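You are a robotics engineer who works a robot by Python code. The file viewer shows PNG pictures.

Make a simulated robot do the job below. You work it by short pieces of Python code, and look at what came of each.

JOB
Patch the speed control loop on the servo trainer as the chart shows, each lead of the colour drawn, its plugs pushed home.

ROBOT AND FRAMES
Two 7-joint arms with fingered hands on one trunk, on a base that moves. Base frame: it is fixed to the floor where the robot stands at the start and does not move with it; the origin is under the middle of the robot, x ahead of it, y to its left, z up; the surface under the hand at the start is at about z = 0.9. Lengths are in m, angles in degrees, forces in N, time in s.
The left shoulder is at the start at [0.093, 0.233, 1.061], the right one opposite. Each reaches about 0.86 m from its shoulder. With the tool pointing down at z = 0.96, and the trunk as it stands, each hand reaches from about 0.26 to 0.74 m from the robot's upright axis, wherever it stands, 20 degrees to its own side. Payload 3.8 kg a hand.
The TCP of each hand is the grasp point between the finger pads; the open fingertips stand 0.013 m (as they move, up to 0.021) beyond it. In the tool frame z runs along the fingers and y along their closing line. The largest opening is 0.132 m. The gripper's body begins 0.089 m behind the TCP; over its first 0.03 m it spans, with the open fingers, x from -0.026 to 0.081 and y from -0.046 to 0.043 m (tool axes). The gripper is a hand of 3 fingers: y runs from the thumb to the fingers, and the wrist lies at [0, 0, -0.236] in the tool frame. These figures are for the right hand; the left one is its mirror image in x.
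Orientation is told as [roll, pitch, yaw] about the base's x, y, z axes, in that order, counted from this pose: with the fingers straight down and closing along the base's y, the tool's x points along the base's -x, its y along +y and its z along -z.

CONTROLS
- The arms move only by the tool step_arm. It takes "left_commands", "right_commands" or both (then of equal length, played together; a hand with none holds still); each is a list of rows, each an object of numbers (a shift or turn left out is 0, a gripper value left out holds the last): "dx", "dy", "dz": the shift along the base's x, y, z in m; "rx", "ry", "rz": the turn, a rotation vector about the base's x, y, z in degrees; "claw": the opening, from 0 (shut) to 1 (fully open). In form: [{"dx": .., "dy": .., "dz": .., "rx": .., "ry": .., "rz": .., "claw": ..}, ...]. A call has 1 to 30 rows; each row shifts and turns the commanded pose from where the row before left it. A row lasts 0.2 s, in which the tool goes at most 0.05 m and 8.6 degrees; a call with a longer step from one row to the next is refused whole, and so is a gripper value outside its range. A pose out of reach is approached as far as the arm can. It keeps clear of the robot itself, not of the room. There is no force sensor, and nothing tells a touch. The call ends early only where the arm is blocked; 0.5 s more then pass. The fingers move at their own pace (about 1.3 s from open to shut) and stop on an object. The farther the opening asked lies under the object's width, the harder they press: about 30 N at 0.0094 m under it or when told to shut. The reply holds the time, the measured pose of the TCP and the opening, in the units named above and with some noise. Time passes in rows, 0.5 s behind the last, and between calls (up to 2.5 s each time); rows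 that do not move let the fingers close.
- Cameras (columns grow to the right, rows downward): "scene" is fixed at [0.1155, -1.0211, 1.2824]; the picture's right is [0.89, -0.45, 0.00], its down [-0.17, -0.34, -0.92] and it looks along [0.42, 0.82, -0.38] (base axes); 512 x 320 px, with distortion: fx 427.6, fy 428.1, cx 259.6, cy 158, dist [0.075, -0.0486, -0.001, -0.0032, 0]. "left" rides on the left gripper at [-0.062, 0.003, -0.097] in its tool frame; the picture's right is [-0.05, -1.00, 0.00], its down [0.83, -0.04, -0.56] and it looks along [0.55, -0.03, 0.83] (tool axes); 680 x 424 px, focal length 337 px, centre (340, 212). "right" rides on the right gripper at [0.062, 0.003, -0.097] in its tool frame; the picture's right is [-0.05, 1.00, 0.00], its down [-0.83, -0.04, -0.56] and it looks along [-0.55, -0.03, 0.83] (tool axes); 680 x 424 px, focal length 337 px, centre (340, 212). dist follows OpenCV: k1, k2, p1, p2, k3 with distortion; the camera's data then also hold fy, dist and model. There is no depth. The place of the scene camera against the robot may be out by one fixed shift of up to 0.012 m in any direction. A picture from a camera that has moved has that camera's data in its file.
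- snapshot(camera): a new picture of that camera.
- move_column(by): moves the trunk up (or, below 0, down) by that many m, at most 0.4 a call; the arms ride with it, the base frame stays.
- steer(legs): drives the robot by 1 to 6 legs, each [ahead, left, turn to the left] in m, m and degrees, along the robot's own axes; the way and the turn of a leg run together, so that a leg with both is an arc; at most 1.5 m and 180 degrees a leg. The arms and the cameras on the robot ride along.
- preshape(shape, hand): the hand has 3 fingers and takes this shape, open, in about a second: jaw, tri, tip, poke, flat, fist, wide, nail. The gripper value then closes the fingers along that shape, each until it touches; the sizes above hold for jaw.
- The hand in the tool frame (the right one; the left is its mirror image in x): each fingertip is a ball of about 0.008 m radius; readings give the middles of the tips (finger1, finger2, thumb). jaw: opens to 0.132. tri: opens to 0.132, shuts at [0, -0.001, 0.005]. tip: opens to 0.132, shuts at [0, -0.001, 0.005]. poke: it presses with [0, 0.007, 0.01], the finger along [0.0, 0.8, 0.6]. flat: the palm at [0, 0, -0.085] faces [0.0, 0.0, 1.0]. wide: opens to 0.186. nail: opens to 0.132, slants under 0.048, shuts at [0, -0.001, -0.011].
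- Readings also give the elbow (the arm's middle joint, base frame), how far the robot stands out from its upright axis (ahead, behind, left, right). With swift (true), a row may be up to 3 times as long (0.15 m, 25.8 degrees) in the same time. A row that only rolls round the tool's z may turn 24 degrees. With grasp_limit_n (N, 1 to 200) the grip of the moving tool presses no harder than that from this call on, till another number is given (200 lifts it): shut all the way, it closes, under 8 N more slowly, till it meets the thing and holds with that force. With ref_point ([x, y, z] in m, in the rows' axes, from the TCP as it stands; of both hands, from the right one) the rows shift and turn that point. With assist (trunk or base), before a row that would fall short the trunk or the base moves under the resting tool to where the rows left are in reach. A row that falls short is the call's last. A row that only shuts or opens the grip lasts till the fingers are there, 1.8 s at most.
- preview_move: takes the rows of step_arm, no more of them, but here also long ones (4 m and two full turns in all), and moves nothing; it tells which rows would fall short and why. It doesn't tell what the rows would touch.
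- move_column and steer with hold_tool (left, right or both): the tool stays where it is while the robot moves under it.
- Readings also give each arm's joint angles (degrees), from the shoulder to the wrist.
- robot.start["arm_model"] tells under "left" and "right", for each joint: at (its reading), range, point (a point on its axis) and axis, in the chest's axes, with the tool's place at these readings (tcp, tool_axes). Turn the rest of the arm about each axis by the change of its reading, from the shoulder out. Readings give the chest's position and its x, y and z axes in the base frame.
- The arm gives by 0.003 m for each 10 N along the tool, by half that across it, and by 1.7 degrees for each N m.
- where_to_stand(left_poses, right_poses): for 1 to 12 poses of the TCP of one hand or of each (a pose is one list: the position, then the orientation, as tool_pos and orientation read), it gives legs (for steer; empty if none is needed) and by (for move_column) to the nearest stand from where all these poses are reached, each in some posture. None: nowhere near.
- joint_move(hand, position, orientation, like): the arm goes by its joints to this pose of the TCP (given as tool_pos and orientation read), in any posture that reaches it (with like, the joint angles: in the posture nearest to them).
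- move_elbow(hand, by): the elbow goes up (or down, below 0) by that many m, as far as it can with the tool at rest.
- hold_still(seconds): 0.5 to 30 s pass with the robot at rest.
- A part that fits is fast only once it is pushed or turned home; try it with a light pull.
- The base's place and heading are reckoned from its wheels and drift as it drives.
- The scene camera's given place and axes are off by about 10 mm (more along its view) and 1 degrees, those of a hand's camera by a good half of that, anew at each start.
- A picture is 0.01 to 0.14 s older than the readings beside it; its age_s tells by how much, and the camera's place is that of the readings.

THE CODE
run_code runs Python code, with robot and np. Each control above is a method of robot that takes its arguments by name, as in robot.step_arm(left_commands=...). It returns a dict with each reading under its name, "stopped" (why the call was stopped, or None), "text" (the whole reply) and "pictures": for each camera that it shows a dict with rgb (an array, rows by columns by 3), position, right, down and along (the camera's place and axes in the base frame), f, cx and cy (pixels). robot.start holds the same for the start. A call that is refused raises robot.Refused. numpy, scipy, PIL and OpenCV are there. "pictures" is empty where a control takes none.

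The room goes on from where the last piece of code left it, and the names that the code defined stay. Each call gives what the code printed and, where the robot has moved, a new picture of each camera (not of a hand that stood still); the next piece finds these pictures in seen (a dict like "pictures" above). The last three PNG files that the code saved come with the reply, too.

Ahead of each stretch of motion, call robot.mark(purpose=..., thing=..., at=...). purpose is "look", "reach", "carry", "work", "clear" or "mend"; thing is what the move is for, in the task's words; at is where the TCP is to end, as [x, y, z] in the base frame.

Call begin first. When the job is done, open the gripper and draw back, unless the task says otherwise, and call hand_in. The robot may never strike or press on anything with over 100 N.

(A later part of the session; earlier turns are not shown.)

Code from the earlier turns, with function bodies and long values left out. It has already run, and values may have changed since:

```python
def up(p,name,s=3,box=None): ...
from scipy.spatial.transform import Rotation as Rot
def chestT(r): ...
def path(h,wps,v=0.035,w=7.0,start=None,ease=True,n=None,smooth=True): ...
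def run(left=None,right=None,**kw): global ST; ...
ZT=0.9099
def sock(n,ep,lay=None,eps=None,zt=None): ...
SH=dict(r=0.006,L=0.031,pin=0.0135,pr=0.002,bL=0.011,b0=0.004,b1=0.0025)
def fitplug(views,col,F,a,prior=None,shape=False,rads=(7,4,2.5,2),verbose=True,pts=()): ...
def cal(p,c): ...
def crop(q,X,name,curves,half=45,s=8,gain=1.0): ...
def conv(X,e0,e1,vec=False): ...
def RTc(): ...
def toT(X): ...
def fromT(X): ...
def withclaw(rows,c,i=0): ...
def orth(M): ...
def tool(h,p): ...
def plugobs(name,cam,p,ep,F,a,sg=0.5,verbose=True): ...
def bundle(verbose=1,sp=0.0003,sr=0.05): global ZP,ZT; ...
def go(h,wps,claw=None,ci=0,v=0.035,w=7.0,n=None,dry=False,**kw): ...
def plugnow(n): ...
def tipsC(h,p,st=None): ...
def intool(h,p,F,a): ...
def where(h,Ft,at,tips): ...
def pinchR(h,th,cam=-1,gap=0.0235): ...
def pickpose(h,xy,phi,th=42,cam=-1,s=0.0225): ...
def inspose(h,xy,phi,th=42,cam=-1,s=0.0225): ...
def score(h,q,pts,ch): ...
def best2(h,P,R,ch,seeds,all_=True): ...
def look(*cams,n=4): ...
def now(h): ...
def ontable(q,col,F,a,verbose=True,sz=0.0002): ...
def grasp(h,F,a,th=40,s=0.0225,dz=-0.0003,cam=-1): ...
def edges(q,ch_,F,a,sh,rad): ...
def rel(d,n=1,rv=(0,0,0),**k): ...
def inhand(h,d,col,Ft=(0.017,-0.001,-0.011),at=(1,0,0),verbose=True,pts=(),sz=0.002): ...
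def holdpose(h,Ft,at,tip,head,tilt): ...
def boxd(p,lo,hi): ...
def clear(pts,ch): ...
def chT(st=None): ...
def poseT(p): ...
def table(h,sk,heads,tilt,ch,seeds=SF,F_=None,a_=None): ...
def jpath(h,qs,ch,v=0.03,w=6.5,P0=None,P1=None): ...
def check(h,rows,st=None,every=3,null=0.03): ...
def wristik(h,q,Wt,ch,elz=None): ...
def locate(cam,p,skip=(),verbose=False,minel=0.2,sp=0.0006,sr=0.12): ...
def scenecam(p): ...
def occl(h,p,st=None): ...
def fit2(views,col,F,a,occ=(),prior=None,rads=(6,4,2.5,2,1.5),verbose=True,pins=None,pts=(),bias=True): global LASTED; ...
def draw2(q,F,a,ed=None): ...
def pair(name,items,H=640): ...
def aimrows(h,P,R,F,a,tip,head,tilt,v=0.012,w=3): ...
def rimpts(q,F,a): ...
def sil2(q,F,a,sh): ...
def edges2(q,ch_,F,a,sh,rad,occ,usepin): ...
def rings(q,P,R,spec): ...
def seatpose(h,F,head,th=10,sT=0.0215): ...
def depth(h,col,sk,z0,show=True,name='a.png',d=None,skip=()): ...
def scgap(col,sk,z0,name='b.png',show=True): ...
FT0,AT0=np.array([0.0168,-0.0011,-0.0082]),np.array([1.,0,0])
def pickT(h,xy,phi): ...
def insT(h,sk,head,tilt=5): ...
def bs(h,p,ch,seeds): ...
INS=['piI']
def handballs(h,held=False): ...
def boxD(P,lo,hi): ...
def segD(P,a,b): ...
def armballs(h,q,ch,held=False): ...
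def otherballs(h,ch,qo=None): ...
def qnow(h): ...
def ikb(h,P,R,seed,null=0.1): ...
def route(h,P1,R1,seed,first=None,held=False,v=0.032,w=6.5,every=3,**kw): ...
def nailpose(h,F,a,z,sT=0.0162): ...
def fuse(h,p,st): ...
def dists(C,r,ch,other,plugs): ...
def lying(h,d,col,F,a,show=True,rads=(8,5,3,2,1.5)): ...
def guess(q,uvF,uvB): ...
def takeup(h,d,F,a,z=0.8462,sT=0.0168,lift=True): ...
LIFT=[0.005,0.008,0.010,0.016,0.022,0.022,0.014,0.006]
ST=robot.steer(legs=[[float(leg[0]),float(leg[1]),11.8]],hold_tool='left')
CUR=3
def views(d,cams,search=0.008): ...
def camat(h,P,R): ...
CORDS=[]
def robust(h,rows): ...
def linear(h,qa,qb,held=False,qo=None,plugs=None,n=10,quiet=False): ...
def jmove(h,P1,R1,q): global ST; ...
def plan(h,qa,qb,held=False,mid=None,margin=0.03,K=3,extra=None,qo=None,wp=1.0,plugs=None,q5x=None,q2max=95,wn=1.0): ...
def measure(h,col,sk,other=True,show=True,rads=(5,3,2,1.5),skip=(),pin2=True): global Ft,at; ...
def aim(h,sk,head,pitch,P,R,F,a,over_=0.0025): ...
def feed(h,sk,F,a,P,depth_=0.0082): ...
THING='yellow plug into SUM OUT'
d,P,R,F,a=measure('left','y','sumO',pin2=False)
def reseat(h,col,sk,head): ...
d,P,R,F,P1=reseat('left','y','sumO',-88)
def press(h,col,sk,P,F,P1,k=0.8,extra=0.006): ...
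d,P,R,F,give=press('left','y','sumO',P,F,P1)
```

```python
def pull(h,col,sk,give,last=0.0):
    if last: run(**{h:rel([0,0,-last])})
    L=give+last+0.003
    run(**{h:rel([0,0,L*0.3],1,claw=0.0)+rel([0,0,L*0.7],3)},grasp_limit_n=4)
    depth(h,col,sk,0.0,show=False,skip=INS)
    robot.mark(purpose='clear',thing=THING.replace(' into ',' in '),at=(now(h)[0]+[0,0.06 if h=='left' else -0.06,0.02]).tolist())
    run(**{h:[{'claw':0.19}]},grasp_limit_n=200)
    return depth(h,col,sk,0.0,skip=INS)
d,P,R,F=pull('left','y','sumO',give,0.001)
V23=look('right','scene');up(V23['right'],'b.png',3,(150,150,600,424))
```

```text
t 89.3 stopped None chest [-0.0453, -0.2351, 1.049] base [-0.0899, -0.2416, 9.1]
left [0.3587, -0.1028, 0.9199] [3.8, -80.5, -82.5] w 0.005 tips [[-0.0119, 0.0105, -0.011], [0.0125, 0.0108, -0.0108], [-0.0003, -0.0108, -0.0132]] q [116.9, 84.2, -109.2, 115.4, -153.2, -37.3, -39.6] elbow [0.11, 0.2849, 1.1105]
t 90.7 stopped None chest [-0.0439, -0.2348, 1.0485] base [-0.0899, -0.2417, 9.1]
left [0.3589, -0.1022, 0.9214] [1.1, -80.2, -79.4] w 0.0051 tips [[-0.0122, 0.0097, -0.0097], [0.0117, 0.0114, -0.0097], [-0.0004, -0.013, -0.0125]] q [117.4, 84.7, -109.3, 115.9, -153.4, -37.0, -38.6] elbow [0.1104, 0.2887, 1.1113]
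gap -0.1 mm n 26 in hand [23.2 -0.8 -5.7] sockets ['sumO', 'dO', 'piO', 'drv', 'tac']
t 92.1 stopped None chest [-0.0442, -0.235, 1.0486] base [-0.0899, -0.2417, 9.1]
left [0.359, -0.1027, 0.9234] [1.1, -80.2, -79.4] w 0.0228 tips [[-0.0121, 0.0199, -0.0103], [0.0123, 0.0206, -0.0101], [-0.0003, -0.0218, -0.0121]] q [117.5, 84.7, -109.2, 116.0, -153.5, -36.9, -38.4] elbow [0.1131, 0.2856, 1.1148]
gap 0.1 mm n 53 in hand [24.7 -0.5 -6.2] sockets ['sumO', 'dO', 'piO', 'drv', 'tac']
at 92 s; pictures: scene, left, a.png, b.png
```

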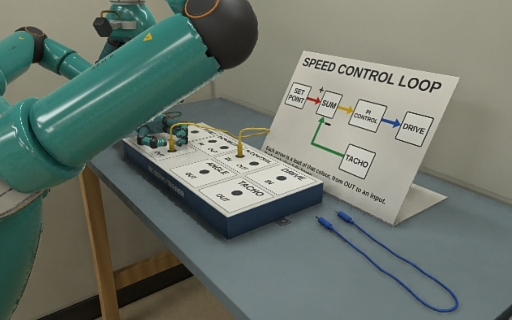

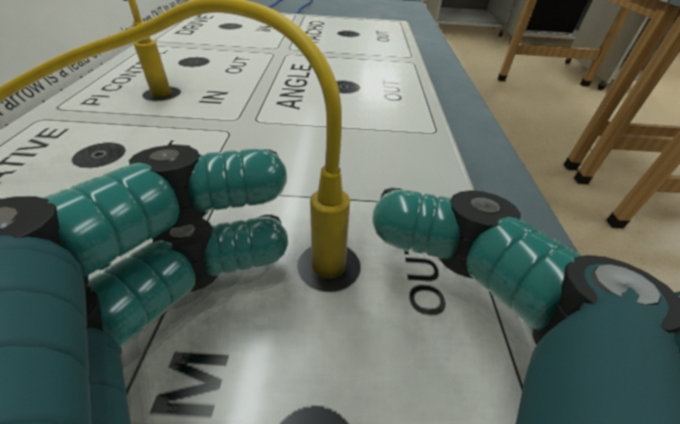

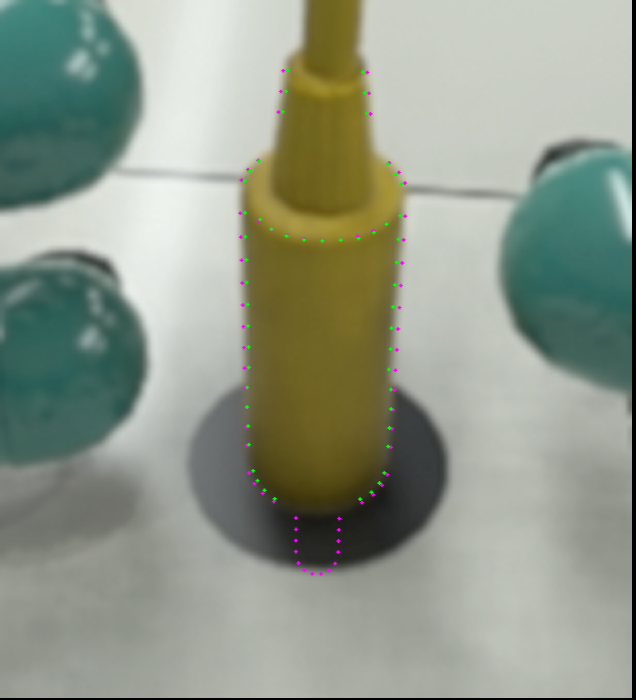

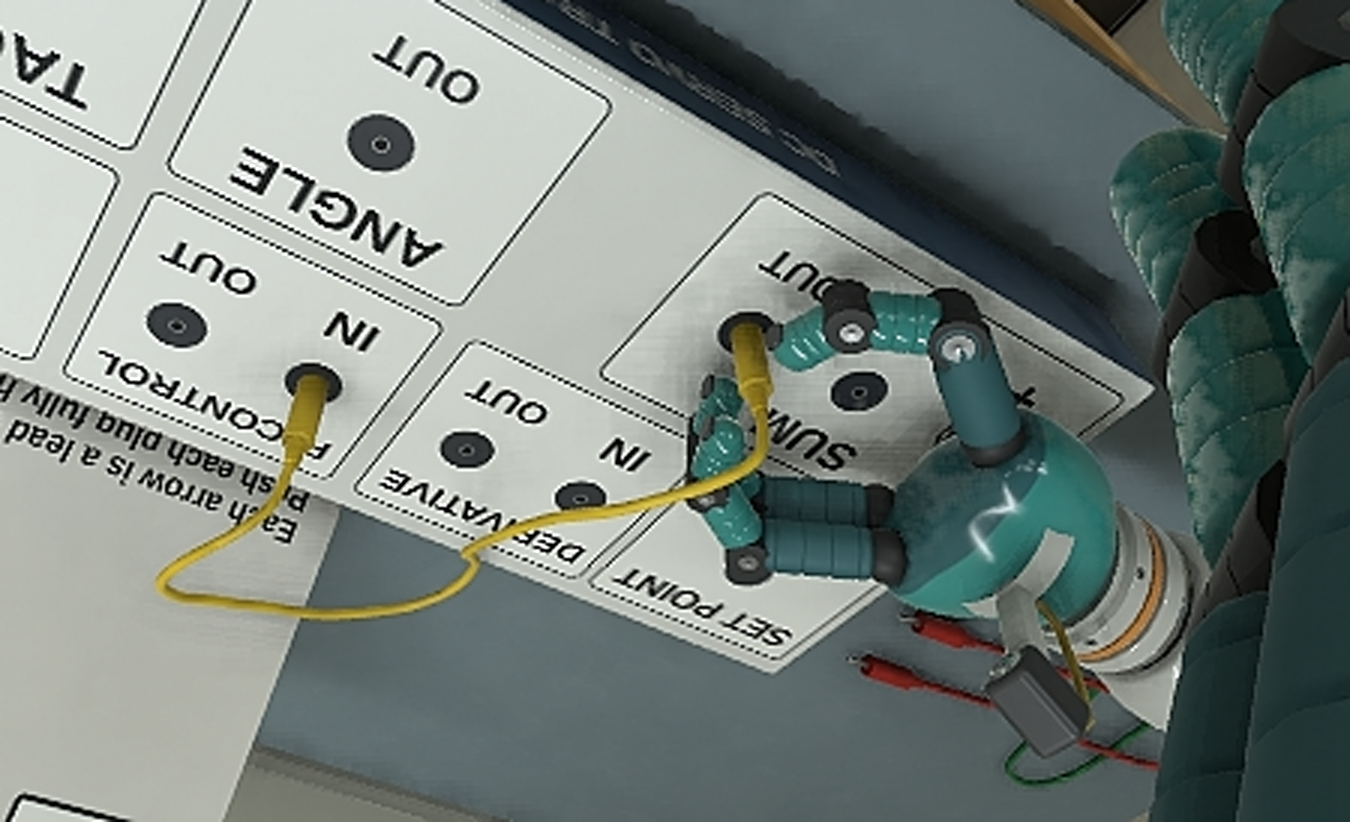

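```python
import inspect
INS.append('sumO') if 'sumO' not in INS else None
print(INS, CORDS, CUR)
names=[k for k,v in globals().items() if callable(v) and not k.startswith('_')]
print(names)
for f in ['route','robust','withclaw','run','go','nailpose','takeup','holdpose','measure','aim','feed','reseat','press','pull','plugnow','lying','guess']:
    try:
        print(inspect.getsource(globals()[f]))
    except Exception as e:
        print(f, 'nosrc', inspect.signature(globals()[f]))
```

```text
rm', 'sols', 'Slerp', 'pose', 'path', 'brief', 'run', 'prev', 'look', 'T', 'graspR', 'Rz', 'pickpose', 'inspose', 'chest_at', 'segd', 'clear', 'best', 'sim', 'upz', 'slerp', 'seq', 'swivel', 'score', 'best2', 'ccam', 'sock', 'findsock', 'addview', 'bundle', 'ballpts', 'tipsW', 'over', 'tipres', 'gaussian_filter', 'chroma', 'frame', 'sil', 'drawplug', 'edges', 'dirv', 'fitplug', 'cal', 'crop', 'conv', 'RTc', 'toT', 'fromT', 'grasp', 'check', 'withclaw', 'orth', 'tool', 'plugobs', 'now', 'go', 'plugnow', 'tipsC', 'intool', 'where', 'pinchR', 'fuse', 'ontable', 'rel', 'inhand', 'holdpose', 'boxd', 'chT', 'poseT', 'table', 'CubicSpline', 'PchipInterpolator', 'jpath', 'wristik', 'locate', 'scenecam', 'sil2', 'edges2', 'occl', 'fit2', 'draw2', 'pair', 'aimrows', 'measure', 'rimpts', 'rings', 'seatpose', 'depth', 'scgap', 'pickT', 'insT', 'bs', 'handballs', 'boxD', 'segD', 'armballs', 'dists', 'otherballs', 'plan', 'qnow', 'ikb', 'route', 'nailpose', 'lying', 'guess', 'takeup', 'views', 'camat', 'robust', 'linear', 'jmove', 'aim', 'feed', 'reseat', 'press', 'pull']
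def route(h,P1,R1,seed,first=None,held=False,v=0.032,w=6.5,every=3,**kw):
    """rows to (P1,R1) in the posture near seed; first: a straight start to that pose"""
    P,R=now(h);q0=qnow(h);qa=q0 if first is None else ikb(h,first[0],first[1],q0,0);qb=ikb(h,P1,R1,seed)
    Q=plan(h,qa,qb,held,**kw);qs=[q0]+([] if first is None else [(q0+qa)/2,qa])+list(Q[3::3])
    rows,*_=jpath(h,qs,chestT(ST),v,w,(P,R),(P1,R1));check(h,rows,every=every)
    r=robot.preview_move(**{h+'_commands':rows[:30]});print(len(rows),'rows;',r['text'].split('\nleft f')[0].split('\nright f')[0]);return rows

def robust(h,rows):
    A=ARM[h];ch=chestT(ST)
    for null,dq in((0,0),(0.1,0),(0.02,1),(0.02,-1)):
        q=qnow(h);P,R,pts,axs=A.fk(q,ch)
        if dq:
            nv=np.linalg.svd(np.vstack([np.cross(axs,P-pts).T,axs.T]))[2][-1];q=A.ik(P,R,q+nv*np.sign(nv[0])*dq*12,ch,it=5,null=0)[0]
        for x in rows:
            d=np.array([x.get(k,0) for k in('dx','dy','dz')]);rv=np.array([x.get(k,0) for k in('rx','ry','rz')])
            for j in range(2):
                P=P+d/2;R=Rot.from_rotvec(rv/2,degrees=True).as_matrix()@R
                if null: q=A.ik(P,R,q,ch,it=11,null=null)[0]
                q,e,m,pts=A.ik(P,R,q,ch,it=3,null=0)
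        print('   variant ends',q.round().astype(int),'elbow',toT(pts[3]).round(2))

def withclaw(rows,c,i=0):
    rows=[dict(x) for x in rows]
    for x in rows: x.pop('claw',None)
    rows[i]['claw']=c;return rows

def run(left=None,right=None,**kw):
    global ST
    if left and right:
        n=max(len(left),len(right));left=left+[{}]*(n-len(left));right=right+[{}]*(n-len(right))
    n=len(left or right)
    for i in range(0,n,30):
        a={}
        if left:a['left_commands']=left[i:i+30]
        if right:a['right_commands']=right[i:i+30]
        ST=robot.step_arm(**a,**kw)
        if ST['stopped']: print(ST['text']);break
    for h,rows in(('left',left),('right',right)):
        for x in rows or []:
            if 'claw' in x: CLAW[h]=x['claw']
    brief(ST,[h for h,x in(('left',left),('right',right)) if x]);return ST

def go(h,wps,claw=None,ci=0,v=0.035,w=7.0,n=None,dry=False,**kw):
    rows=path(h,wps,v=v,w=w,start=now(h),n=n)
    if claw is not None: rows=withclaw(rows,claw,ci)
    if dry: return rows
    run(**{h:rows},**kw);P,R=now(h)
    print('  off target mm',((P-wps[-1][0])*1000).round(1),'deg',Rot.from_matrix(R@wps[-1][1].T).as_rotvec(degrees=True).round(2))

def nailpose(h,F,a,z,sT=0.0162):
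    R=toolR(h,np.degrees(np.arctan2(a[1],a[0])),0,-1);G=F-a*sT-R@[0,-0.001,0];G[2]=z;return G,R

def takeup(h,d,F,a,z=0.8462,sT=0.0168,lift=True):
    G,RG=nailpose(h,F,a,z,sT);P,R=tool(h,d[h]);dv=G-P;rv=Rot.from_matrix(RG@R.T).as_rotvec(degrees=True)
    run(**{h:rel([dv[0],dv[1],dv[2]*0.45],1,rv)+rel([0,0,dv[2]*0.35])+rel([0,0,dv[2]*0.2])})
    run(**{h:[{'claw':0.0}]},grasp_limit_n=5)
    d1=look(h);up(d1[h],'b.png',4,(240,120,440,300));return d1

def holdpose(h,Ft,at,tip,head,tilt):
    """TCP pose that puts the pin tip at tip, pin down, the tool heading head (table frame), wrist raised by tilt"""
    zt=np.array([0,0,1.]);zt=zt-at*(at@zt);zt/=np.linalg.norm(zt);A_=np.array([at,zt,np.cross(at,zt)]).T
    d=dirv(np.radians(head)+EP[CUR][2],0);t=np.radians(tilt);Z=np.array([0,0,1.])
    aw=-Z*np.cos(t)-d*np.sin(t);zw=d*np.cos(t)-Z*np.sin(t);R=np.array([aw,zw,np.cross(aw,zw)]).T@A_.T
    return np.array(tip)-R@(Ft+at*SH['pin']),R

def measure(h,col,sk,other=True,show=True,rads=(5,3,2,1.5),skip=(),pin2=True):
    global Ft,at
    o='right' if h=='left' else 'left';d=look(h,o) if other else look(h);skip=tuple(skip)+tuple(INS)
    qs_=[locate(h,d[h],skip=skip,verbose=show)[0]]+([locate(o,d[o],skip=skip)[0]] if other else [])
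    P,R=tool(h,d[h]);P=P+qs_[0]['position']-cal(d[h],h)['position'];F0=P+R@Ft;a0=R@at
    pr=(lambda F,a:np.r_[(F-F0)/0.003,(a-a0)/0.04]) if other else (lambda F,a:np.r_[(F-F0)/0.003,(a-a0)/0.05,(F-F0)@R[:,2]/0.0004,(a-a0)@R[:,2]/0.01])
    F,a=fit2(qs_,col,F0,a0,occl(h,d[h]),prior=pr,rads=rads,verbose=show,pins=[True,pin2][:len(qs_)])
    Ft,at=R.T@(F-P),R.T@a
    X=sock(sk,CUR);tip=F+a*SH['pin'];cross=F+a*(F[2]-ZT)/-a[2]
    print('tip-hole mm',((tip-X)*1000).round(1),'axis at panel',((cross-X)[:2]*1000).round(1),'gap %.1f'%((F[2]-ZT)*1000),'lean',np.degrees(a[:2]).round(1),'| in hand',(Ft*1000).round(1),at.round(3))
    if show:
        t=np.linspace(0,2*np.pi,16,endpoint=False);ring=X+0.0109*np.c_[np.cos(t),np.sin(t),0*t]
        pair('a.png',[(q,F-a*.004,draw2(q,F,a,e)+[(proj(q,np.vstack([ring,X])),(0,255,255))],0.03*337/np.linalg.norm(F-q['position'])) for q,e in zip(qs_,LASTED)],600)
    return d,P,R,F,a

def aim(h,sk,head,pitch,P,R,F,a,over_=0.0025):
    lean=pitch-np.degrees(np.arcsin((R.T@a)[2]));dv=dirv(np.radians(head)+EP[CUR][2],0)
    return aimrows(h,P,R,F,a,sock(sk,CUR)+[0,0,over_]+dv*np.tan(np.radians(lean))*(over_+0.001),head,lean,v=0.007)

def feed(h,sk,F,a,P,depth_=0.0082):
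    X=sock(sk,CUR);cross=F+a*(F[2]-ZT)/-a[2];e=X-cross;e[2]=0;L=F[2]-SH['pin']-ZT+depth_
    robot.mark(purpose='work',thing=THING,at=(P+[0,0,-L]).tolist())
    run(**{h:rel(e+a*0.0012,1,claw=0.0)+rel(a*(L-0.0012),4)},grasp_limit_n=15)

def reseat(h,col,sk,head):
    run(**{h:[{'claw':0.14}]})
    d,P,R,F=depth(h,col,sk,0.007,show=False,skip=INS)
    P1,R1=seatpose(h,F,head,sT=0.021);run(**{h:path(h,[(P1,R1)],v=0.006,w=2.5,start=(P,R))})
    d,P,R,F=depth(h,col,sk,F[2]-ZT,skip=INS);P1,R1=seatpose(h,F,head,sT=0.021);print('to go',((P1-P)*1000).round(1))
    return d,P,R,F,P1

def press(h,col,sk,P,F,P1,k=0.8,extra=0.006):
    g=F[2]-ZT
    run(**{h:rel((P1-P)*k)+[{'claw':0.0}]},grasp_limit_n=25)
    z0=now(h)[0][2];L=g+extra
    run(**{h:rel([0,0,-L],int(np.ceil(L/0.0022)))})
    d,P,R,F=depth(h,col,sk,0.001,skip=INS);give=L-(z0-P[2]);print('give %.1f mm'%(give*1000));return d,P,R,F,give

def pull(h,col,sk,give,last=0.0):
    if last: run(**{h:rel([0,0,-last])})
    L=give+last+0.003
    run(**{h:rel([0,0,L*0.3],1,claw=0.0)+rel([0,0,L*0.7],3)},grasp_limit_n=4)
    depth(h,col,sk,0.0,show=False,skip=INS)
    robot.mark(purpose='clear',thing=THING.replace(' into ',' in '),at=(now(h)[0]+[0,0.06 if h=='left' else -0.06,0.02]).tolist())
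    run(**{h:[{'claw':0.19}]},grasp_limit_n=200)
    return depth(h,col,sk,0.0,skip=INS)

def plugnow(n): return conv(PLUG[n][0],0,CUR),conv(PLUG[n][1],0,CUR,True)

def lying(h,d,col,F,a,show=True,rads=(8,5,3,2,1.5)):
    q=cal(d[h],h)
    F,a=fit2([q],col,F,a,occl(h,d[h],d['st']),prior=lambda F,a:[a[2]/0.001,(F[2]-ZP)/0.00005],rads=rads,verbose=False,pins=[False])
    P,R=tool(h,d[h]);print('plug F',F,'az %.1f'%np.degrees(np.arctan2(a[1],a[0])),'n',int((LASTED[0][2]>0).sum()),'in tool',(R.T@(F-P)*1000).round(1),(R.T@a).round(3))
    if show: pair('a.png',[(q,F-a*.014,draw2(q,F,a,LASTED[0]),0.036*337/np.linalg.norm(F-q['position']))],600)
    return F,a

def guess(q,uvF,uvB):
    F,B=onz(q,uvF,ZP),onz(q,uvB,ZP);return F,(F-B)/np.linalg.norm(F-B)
at 92 s; pictures: none, as the robot has not moved
```

```python
print(LIFT,FT0,AT0,SH)
d=look('scene','left','right')
for k in ('scene','left','right'): up(d[k],k+'.png',2)
```

```text
[0.005, 0.008, 0.01, 0.016, 0.022, 0.022, 0.014, 0.006] [ 0.0168 -0.0011 -0.0082] [1. 0. 0.] {'r': 0.00603, 'L': 0.028, 'pin': 0.014, 'pr': 0.0019, 'bL': 0.011, 'b0': 0.00385, 'b1': 0.00275}
at 92 s; pictures: scene.png, left.png, right.png
```

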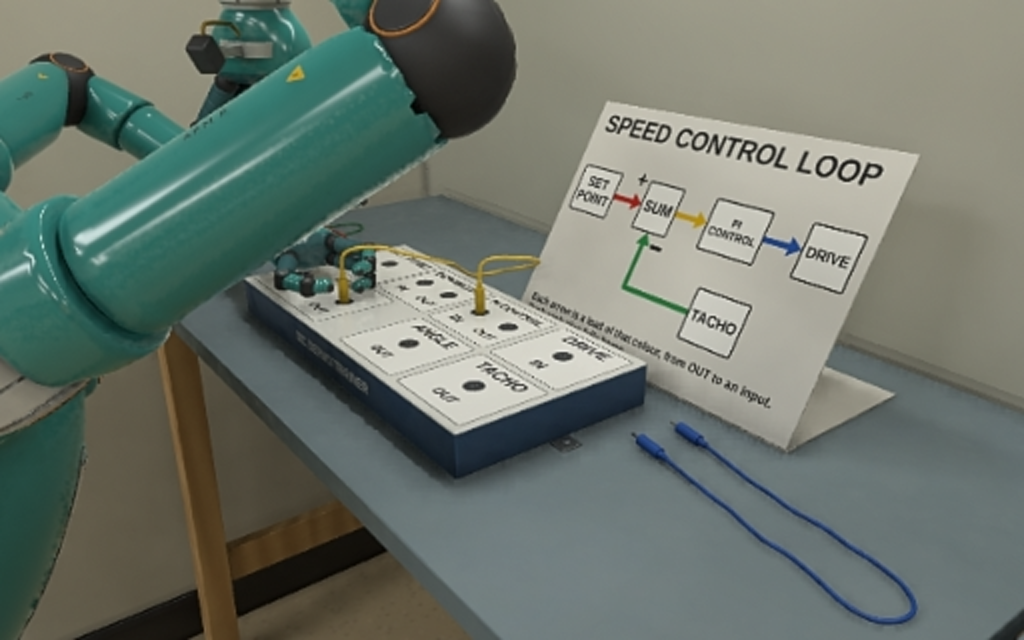

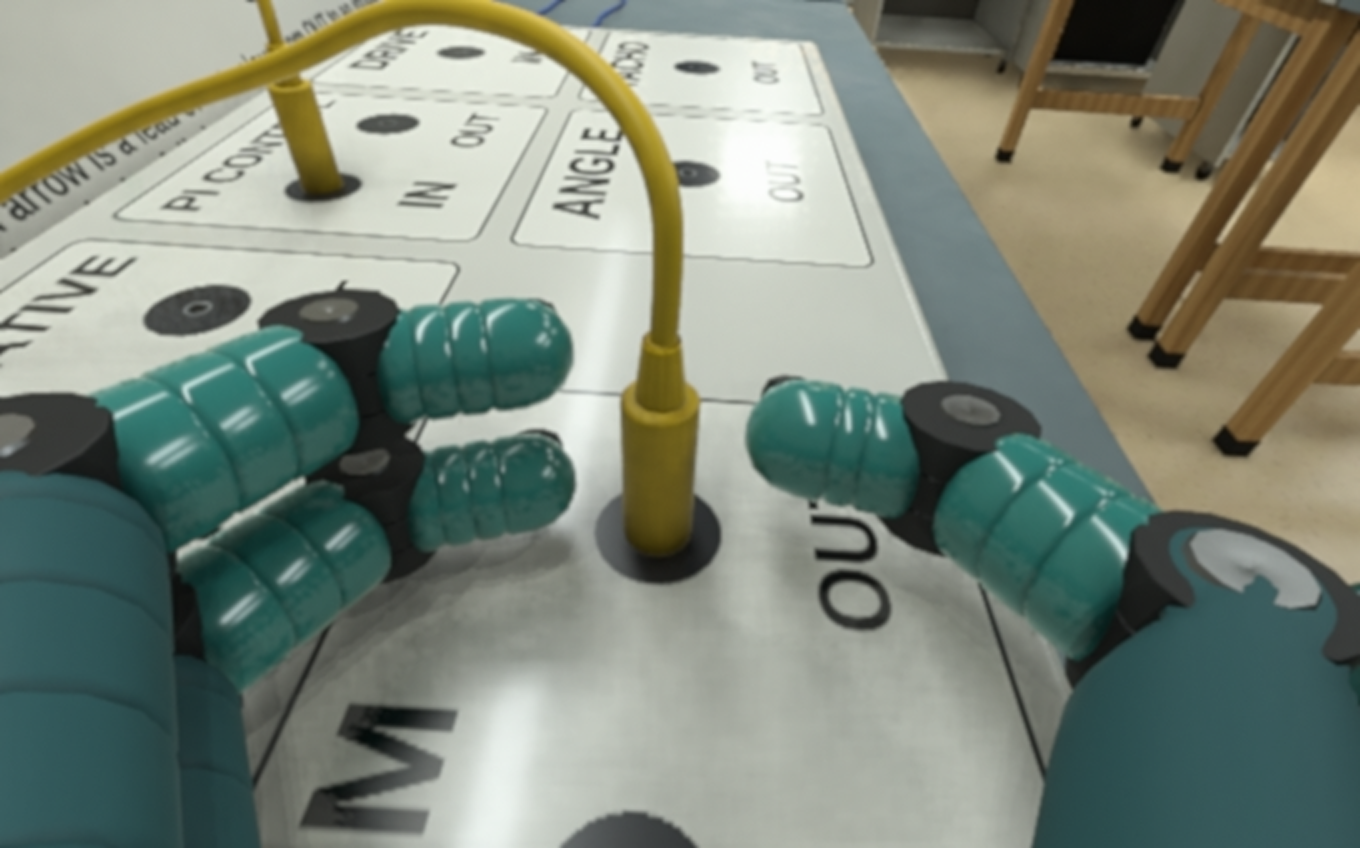

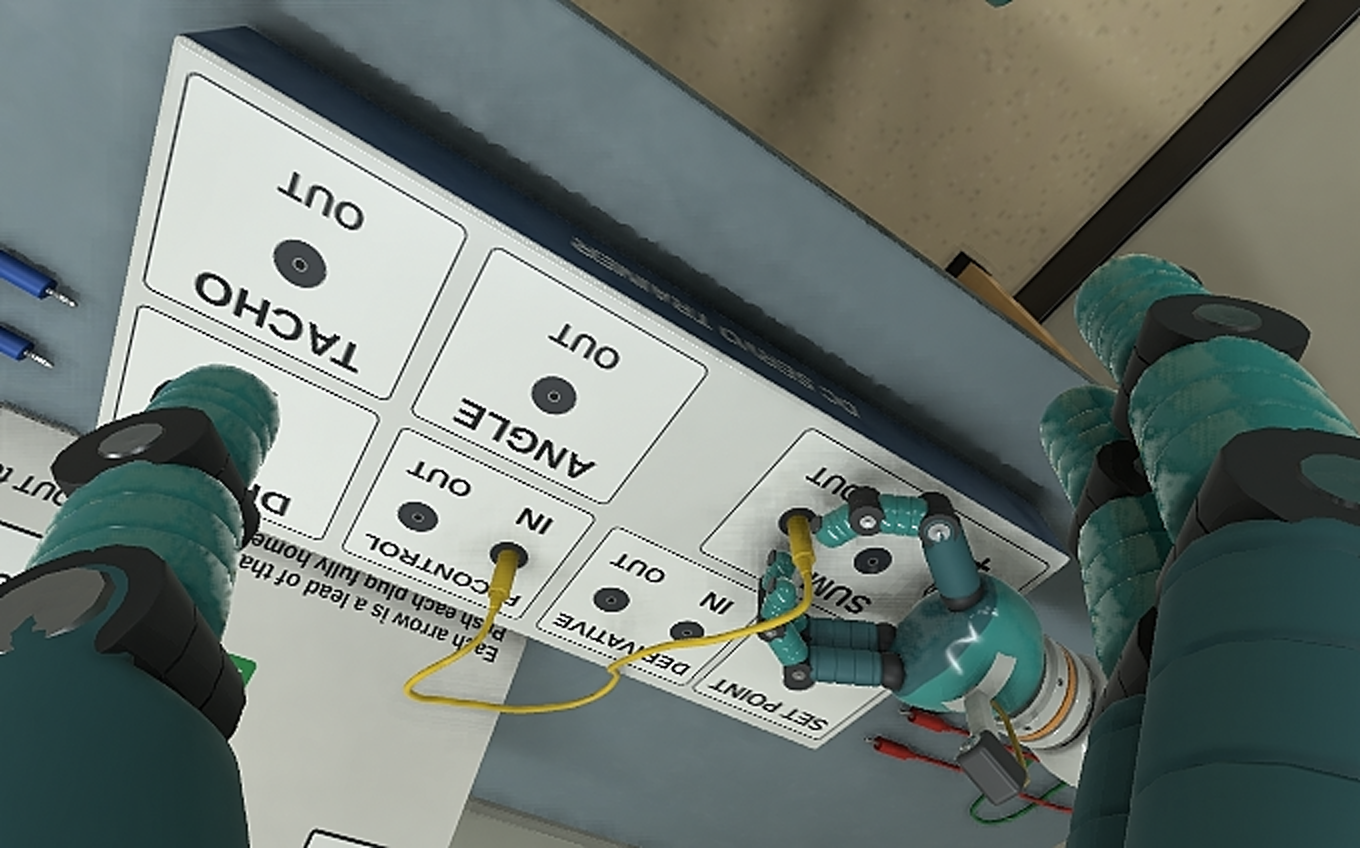

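```python
h='left';P,R=now(h)
F,a=plugnow('g2');Hh,RH=nailpose(h,F,a,0.935);print(toT(F),Hh)
first=(P+fromT([0,0.07,0.02])-fromT([0,0,0]),R)
s,qq,el=best2(h,Hh,RH,chestT(ST),[[130,80,-100,95,-70,85,-60]]) if False else (0,0,0)
print(ikb(h,Hh,RH,[130,80,-100,95,-70,85,-60]).round())
rows=route(h,Hh,RH,[130,80,-100,95,-70,85,-60],first=first,extra=lambda t,P,R:[max(0,0.935+0.05*np.sin(np.pi*t)-P[2])/0.01])
robust(h,rows)
```

```text
[0.301  0.2047 0.8572] [0.2812 0.251  0.935 ]
[129. 107. -91. 107. -73.  93. -51.]
  clearance cm {'wall': 11.4, 'table': 9.4, 'trainer': 4.5, 'chart': 19.9, 'trunk': 22.5, 'plugs': 4.7, 'other': 22.8} end [ 142  107 -104  107  -74   93  -52] cost 12
1 [ 118   86 -110  116 -154  -39  -38] tcp [ 0.34 -0.14  0.93] el [0.15 0.28 1.12] wr [0.33 0.09 0.97] e0.000 m9 [0.14, 0.12, 0.28]
4 [ 123   96 -114  113 -159  -47  -31] tcp [ 0.35 -0.07  0.95] el [0.1  0.3  1.13] wr [0.32 0.16 0.99] e0.000 m4 [0.11, 0.14, 0.3]
7 [ 122   96 -109  119 -141  -25  -36] tcp [ 0.4  -0.09  0.97] el [0.1  0.3  1.13] wr [0.31 0.13 1.01] e0.000 m23 [0.11, 0.15, 0.28]
10 [ 125   97 -103  125 -129    0  -36] tcp [ 0.43 -0.08  0.97] el [0.1  0.3  1.14] wr [0.29 0.1  1.05] e0.000 m19 [0.11, 0.18, 0.26]
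13 [ 129   98  -98  129 -126   26  -28] tcp [ 0.45 -0.05  0.98] el [0.09 0.3  1.15] wr [0.28 0.07 1.09] e0.000 m14 [0.11, 0.21, 0.24]
16 [ 135   96  -96  131 -120   51  -25] tcp [ 0.45 -0.01  0.99] el [0.1  0.29 1.16] wr [0.27 0.05 1.13] e0.000 m13 [0.12, 0.23, 0.22]
19 [ 139   92  -95  128 -109   71  -27] tcp [0.43 0.04 0.98] el [0.11 0.28 1.17] wr [0.27 0.03 1.16] e0.000 m16 [0.14, 0.24, 0.22]
22 [141  92 -96 122 -95  86 -34] tcp [0.39 0.1  0.97] el [0.11 0.28 1.18] wr [0.3  0.05 1.18] e0.000 m22 [0.14, 0.25, 0.25]
25 [139  99 -97 113 -82  92 -44] tcp [0.35 0.16 0.95] el [0.08 0.3  1.16] wr [0.32 0.12 1.18] e0.000 m22 [0.11, 0.26, 0.3]
28 [136 107 -98 107 -73  93 -51] tcp [0.32 0.21 0.94] el [0.04 0.32 1.15] wr [0.32 0.21 1.17] e0.000 m22 [0.1, 0.26, 0.33]
28 rows; every row is in reach
   variant ends [ 143  107 -105  107  -73   93  -52] elbow [0.04 0.32 1.15]
   variant ends [129 107 -91 107 -73  93 -51] elbow [0.04 0.32 1.15]
   variant ends [131 107 -93 107 -73  93 -51] elbow [0.04 0.32 1.15]
   variant ends [ 145  107 -108  107  -74   92  -52] elbow [0.04 0.32 1.15]
at 92 s; pictures: scene
```

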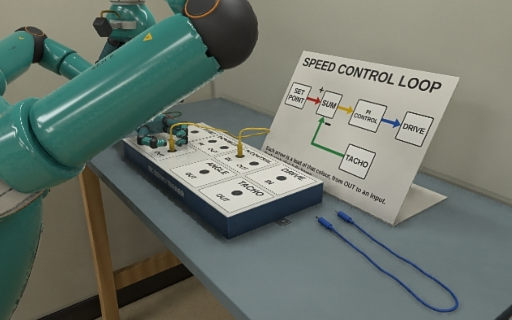

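```python
CORDS=[np.array([[0.336,-0.144,0.94],[0.355,-0.146,0.978],[0.42,-0.15,0.965],[0.50,-0.17,0.92]])]
R1=Rot.from_rotvec(np.r_[0,0,6],degrees=True).as_matrix()@R
first=(P+fromT([0.004,0.055,0.018])-fromT([0,0,0]),R1)
rows=route(h,Hh,RH,[130,80,-100,95,-70,85,-60],first=first,extra=lambda t,P,R:[max(0,0.935+0.05*np.sin(np.pi*t)-P[2])/0.01,max(0,-0.088+0.16*t-P[1])/0.006])
robust(h,rows)
```

```text
clearance cm {'wall': 10.8, 'table': 8.8, 'trainer': 3.8, 'chart': 21.1, 'trunk': 23.1, 'plugs': 6.8, 'other': 24.7} end [ 140  107 -102  107  -74   93  -52] cost 14
1 [ 118   87 -110  116 -154  -37  -38] tcp [ 0.34 -0.14  0.93] el [0.15 0.28 1.12] wr [0.32 0.09 0.97] e0.000 m10 [0.14, 0.12, 0.28]
4 [ 120   99 -112  118 -152  -35  -37] tcp [ 0.37 -0.07  0.95] el [0.09 0.31 1.13] wr [0.3  0.15 0.99] e0.000 m12 [0.11, 0.14, 0.29]
7 [ 120   97 -106  117 -135  -17  -43] tcp [ 0.45 -0.05  0.97] el [0.09 0.3  1.13] wr [0.32 0.14 1.02] e0.000 m27 [0.11, 0.15, 0.29]
10 [ 123   99  -98  123 -128   12  -39] tcp [ 0.47 -0.03  0.98] el [0.08 0.31 1.14] wr [0.3  0.11 1.07] e0.000 m20 [0.11, 0.19, 0.27]
13 [ 129   97  -94  129 -124   41  -33] tcp [ 0.46 -0.01  0.99] el [0.09 0.3  1.15] wr [0.28 0.07 1.11] e0.000 m15 [0.12, 0.22, 0.23]
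16 [ 135   93  -93  128 -114   66  -31] tcp [0.44 0.03 0.98] el [0.11 0.28 1.17] wr [0.27 0.04 1.15] e0.000 m15 [0.13, 0.23, 0.22]
19 [ 139   92  -94  123 -101   82  -35] tcp [0.41 0.08 0.97] el [0.11 0.28 1.17] wr [0.29 0.04 1.17] e0.000 m20 [0.14, 0.25, 0.24]
22 [138  96 -94 115 -87  91 -42] tcp [0.37 0.14 0.96] el [0.09 0.29 1.17] wr [0.32 0.09 1.18] e0.000 m23 [0.12, 0.25, 0.29]
25 [135 106 -96 108 -75  93 -50] tcp [0.32 0.2  0.94] el [0.05 0.31 1.15] wr [0.32 0.19 1.17] e0.000 m21 [0.1, 0.26, 0.32]
26 [134 107 -96 107 -73  93 -51] tcp [0.32 0.21 0.94] el [0.04 0.32 1.15] wr [0.32 0.21 1.17] e0.000 m21 [0.1, 0.26, 0.33]
26 rows; every row is in reach
   variant ends [ 139  107 -101  107  -73   93  -51] elbow [0.04 0.32 1.15]
   variant ends [128 107 -90 107 -73  93 -51] elbow [0.04 0.32 1.15]
   variant ends [129 107 -90 107 -73  93 -51] elbow [0.04 0.32 1.15]
   variant ends [ 143  107 -105  107  -73   93  -52] elbow [0.04 0.32 1.15]
at 92 s; pictures: scene
```

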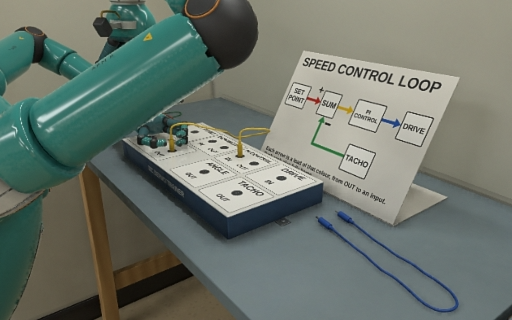

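```python
print([ (RTc().T@np.array([x['dx'],x['dy'],x['dz']])*1000).round(1).tolist() for x in rows[:5]])
v0=np.cumsum([RTc().T@np.array([x['dx'],x['dy'],x['dz']]) for x in rows[:3]],0)
assert all(abs(p[0])<0.003 or p[1]>0.018 for p in v0), v0
robot.mark(purpose='reach',thing='green lead, first plug',at=Hh.tolist())
run(left=withclaw(rows,0.16,8),grasp_limit_n=200)
d=look(h);up(d[h],'b.png',2)
F,a=lying(h,d,'g',F,a)
```

```text
[[1.7, 10.6, 3.2], [1.5, 22.8, 6.9], [3.5, 29.7, 10.0], [23.1, 18.4, 10.1], [29.5, 9.8, 7.1]]
t 97.8 stopped None chest [-0.0443, -0.235, 1.0484] base [-0.09, -0.2417, 9.1]
left [0.2816, 0.2514, 0.9359] [-0.1, 0.1, 21.3] w 0.0216 tips [[-0.0122, 0.0193, -0.011], [0.0122, 0.0179, -0.0098], [-0.0003, -0.0197, -0.0115]] q [133.9, 107.2, -95.9, 106.3, -73.3, 93.1, -51.7] elbow [-0.0121, 0.3122, 1.1475]
plug F [0.267  0.2451 0.8572] az -158.5 n 48 in tool [16.2 -0.4 78.3] [ 1.    -0.005  0.002]
at 98 s; pictures: scene, left, b.png, a.png
```

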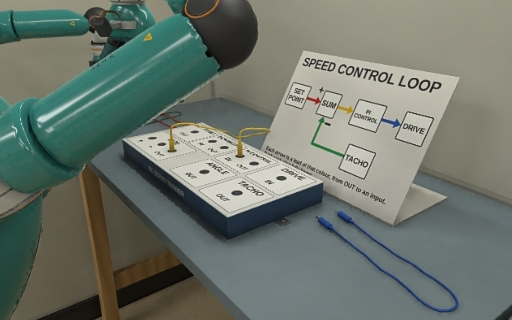

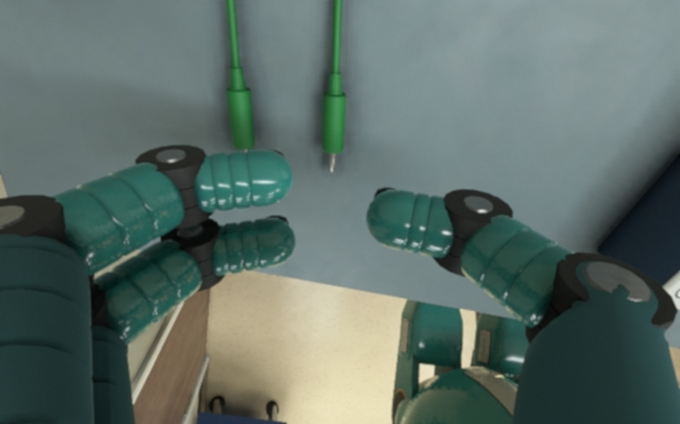

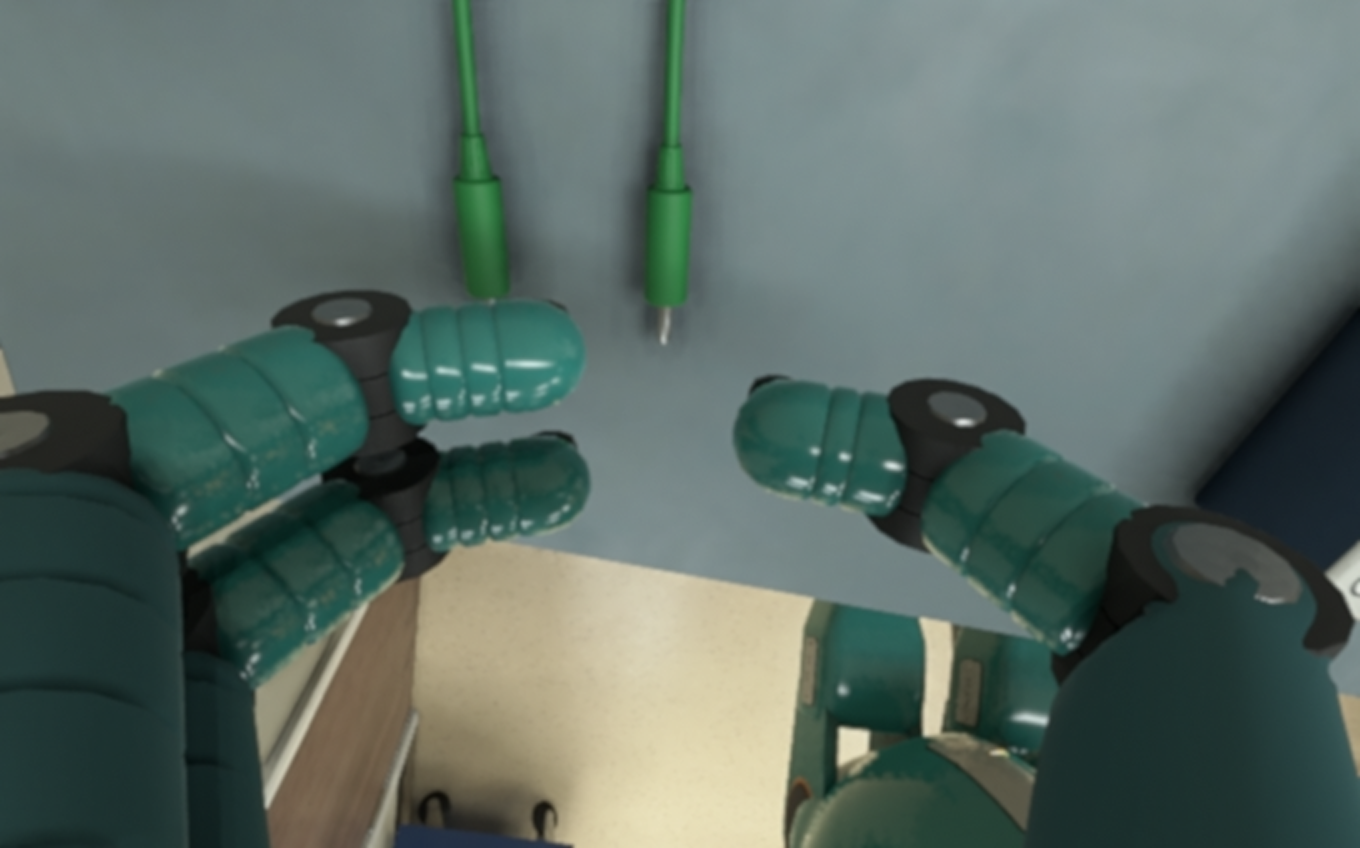

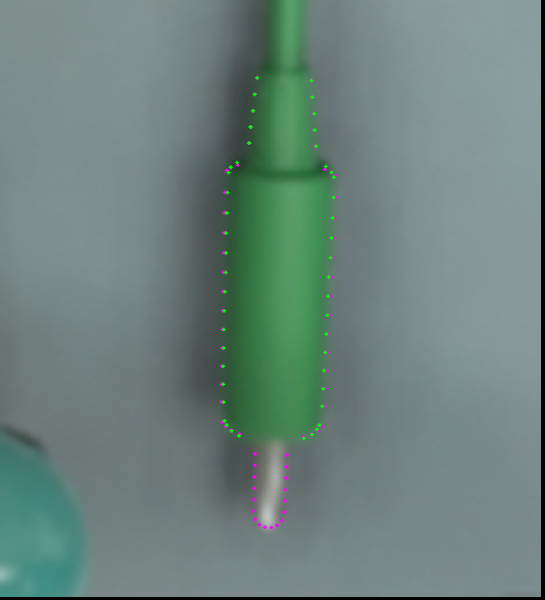

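```python
G,RG=nailpose(h,F,a,0.8585)
go(h,[(G+[0,0,.02],RG),(G,RG)],v=0.014)
d=look(h);F,a=lying(h,d,'g',F,a,rads=(5,3,2,1.5))
```

```text
t 99.6 stopped None chest [-0.0441, -0.235, 1.0484] base [-0.0899, -0.2417, 9.1]
left [0.2806, 0.2504, 0.858] [0.0, 0.2, 21.2] w 0.0216 tips [[-0.0122, 0.0193, -0.011], [0.0122, 0.0179, -0.0098], [-0.0003, -0.0197, -0.0115]] q [124.9, 106.8, -99.5, 110.0, -77.3, 80.5, -50.8] elbow [-0.0077, 0.3142, 1.1369]
  off target mm [-0.3 -1.3 -0.7] deg [-0.04  0.22 -0.38]
plug F [0.2675 0.2452 0.8572] az -158.4 n 46 in tool [14.9 -0.1  0.6] [ 1.    -0.008  0.004]
at 100 s; pictures: scene, left, a.png
```

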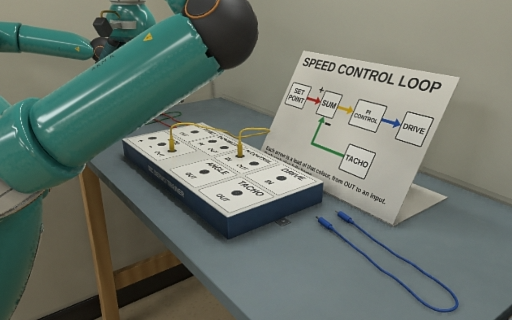

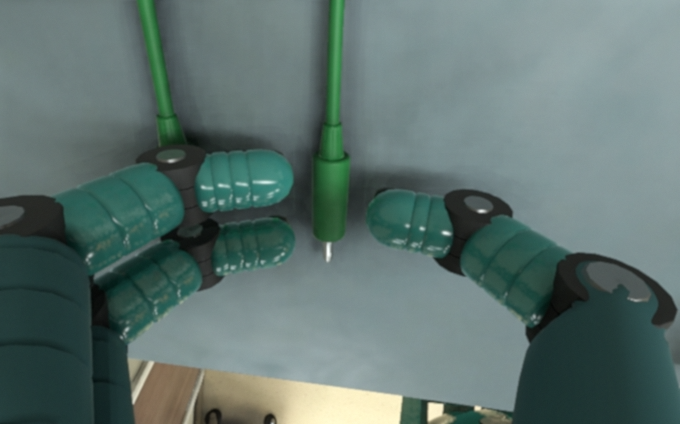

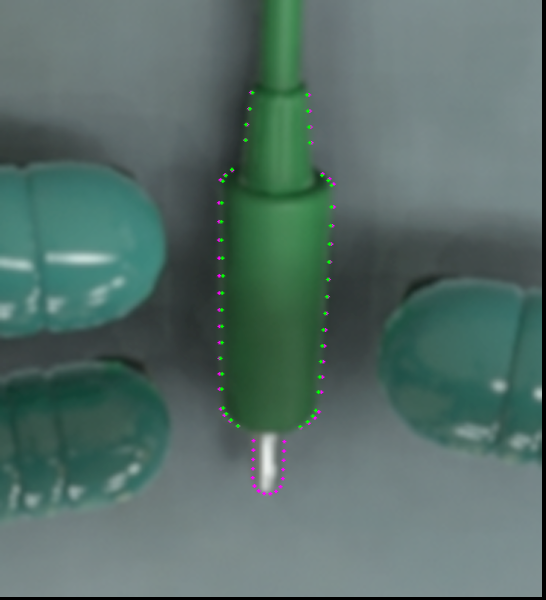

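```python
d1=takeup(h,d,F,a)
```

```text
t 100.6 stopped None chest [-0.0442, -0.235, 1.0484] base [-0.0899, -0.2417, 9.1]
left [0.282, 0.2519, 0.8467] [0.4, -0.2, 21.6] w 0.0216 tips [[-0.0117, 0.0184, -0.011], [0.0123, 0.0181, -0.0107], [-0.0003, -0.0197, -0.0115]] q [123.6, 106.4, -100.0, 110.3, -78.6, 78.6, -49.9] elbow [-0.003, 0.3137, 1.137]
t 101.5 stopped None chest [-0.0443, -0.235, 1.0484] base [-0.09, -0.2417, 9.1]
left [0.2819, 0.252, 0.8472] [0.3, -0.1, 21.6] w 0.0078 tips [[-0.0117, 0.011, -0.0104], [0.0113, 0.0115, -0.0097], [-0.0003, -0.0149, -0.011]] q [123.6, 106.5, -100.0, 110.3, -78.5, 78.6, -50.0] elbow [-0.003, 0.3137, 1.137]
at 101 s; pictures: scene, left, b.png
```

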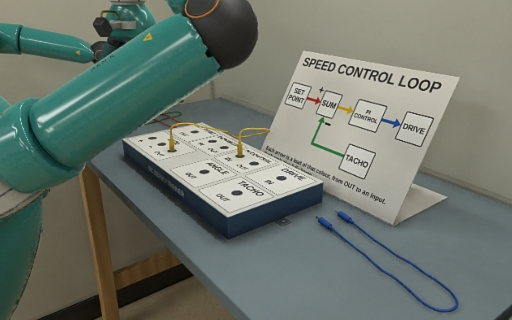

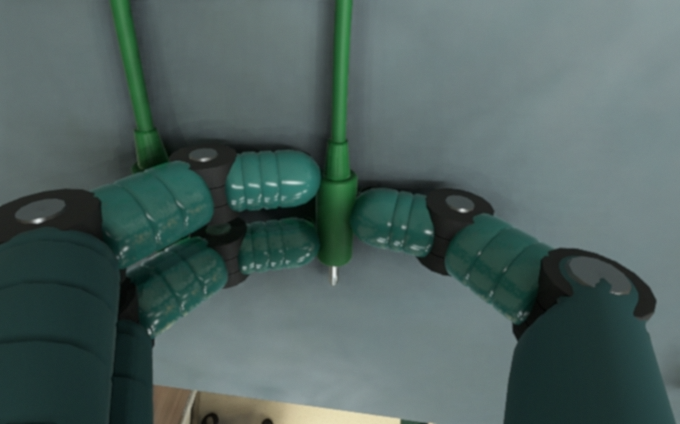

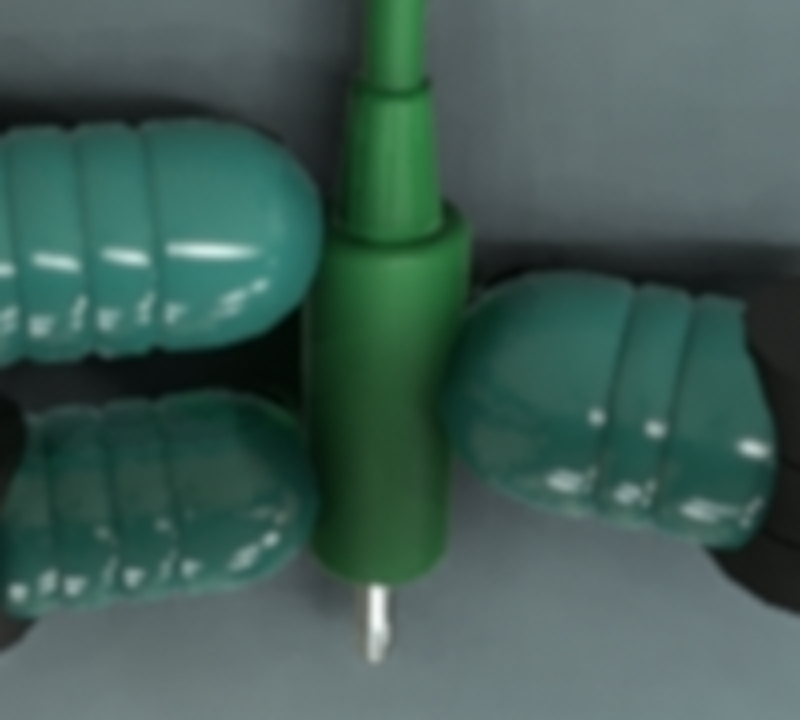

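```python
sk='sum-';col='g';head=-86
Ft,at=FT0.copy(),AT0.copy()
Hh,RH=holdpose(h,Ft,at,sock(sk,CUR)+[0,0,0.018],head,5)
robot.mark(purpose='carry',thing='green plug to SUM -',at=Hh.tolist())
run(left=[{'dz':z} for z in LIFT])
d=look(h,'right');up(d[h],'b.png',4,(240,120,440,300))
rows=route(h,Hh,RH,[128,80,-120,117,-130,-38,-58],held=True,v=0.028,w=6,extra=lambda t,P,R:[max(0,0.945+0.04*np.sin(np.pi*t)-P[2])/0.01,max(0,-0.088+0.13*(1-t)-P[1])/0.006])
robust(h,rows)
```

```text
t 103.5 stopped None chest [-0.0441, -0.235, 1.0484] base [-0.0899, -0.2417, 9.1]
left [0.2823, 0.2523, 0.9503] [0.3, -0.1, 21.6] w 0.0075 tips [[-0.0118, 0.0109, -0.0106], [0.0123, 0.0101, -0.0115], [-0.0002, -0.0143, -0.012]] q [130.3, 106.8, -89.4, 105.5, -73.0, 95.8, -50.9] elbow [-0.0099, 0.3127, 1.1488]
  clearance cm {'wall': 9.1, 'table': 8.9, 'trainer': 3.9, 'chart': 24.1, 'trunk': 24.3, 'plugs': 6.8, 'other': 24.1} end [ 115   93 -107  114 -155  -46  -37] cost 10
1 [130 107 -89 107 -74  95 -51] tcp [0.32 0.21 0.95] el [0.04 0.32 1.15] wr [0.32 0.2  1.19] e0.000 m20 [0.1, 0.26, 0.33]
4 [131 107 -87 115 -81  85 -52] tcp [0.35 0.17 0.96] el [0.04 0.32 1.15] wr [0.29 0.16 1.19] e0.000 m29 [0.1, 0.26, 0.3]
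7 [130 107 -86 123 -91  74 -54] tcp [0.39 0.14 0.97] el [0.04 0.32 1.15] wr [0.27 0.13 1.18] e0.000 m21 [0.1, 0.26, 0.28]
10 [ 128  108  -86  128 -102   60  -55] tcp [0.42 0.1  0.98] el [0.04 0.32 1.15] wr [0.26 0.12 1.16] e0.000 m16 [0.1, 0.25, 0.26]
13 [ 124  108  -88  130 -114   41  -57] tcp [0.44 0.06 0.99] el [0.03 0.32 1.14] wr [0.25 0.12 1.12] e0.000 m13 [0.09, 0.23, 0.25]
16 [ 118  110  -91  130 -125   18  -57] tcp [0.44 0.02 0.98] el [0.03 0.32 1.14] wr [0.25 0.14 1.08] e0.000 m13 [0.09, 0.2, 0.26]
19 [ 114  109  -96  127 -134   -6  -55] tcp [ 0.42 -0.01  0.98] el [0.03 0.32 1.13] wr [0.26 0.16 1.04] e0.000 m16 [0.09, 0.17, 0.27]
22 [ 112  104 -100  122 -142  -26  -48] tcp [ 0.39 -0.05  0.98] el [0.06 0.32 1.12] wr [0.28 0.16 1.01] e0.000 m21 [0.1, 0.14, 0.29]
25 [ 111   96 -103  117 -152  -41  -39] tcp [ 0.35 -0.09  0.96] el [0.1  0.31 1.11] wr [0.31 0.15 0.98] e0.000 m11 [0.11, 0.12, 0.29]
27 [ 112   93 -104  114 -156  -46  -36] tcp [ 0.34 -0.1   0.95] el [0.11 0.3  1.11] wr [0.32 0.14 0.97] e0.000 m8 [0.12, 0.12, 0.29]
27 rows; every row is in reach
   variant ends [ 113   93 -106  114 -155  -46  -36] elbow [0.11 0.3  1.11]
   variant ends [ 111   93 -103  114 -156  -46  -35] elbow [0.11 0.3  1.11]
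   variant ends [ 117   93 -111  114 -154  -47  -38] elbow [0.12 0.3  1.12]
   variant ends [ 107   93  -98  115 -158  -45  -34] elbow [0.11 0.3  1.1 ]
at 104 s; pictures: scene, left, b.png
```

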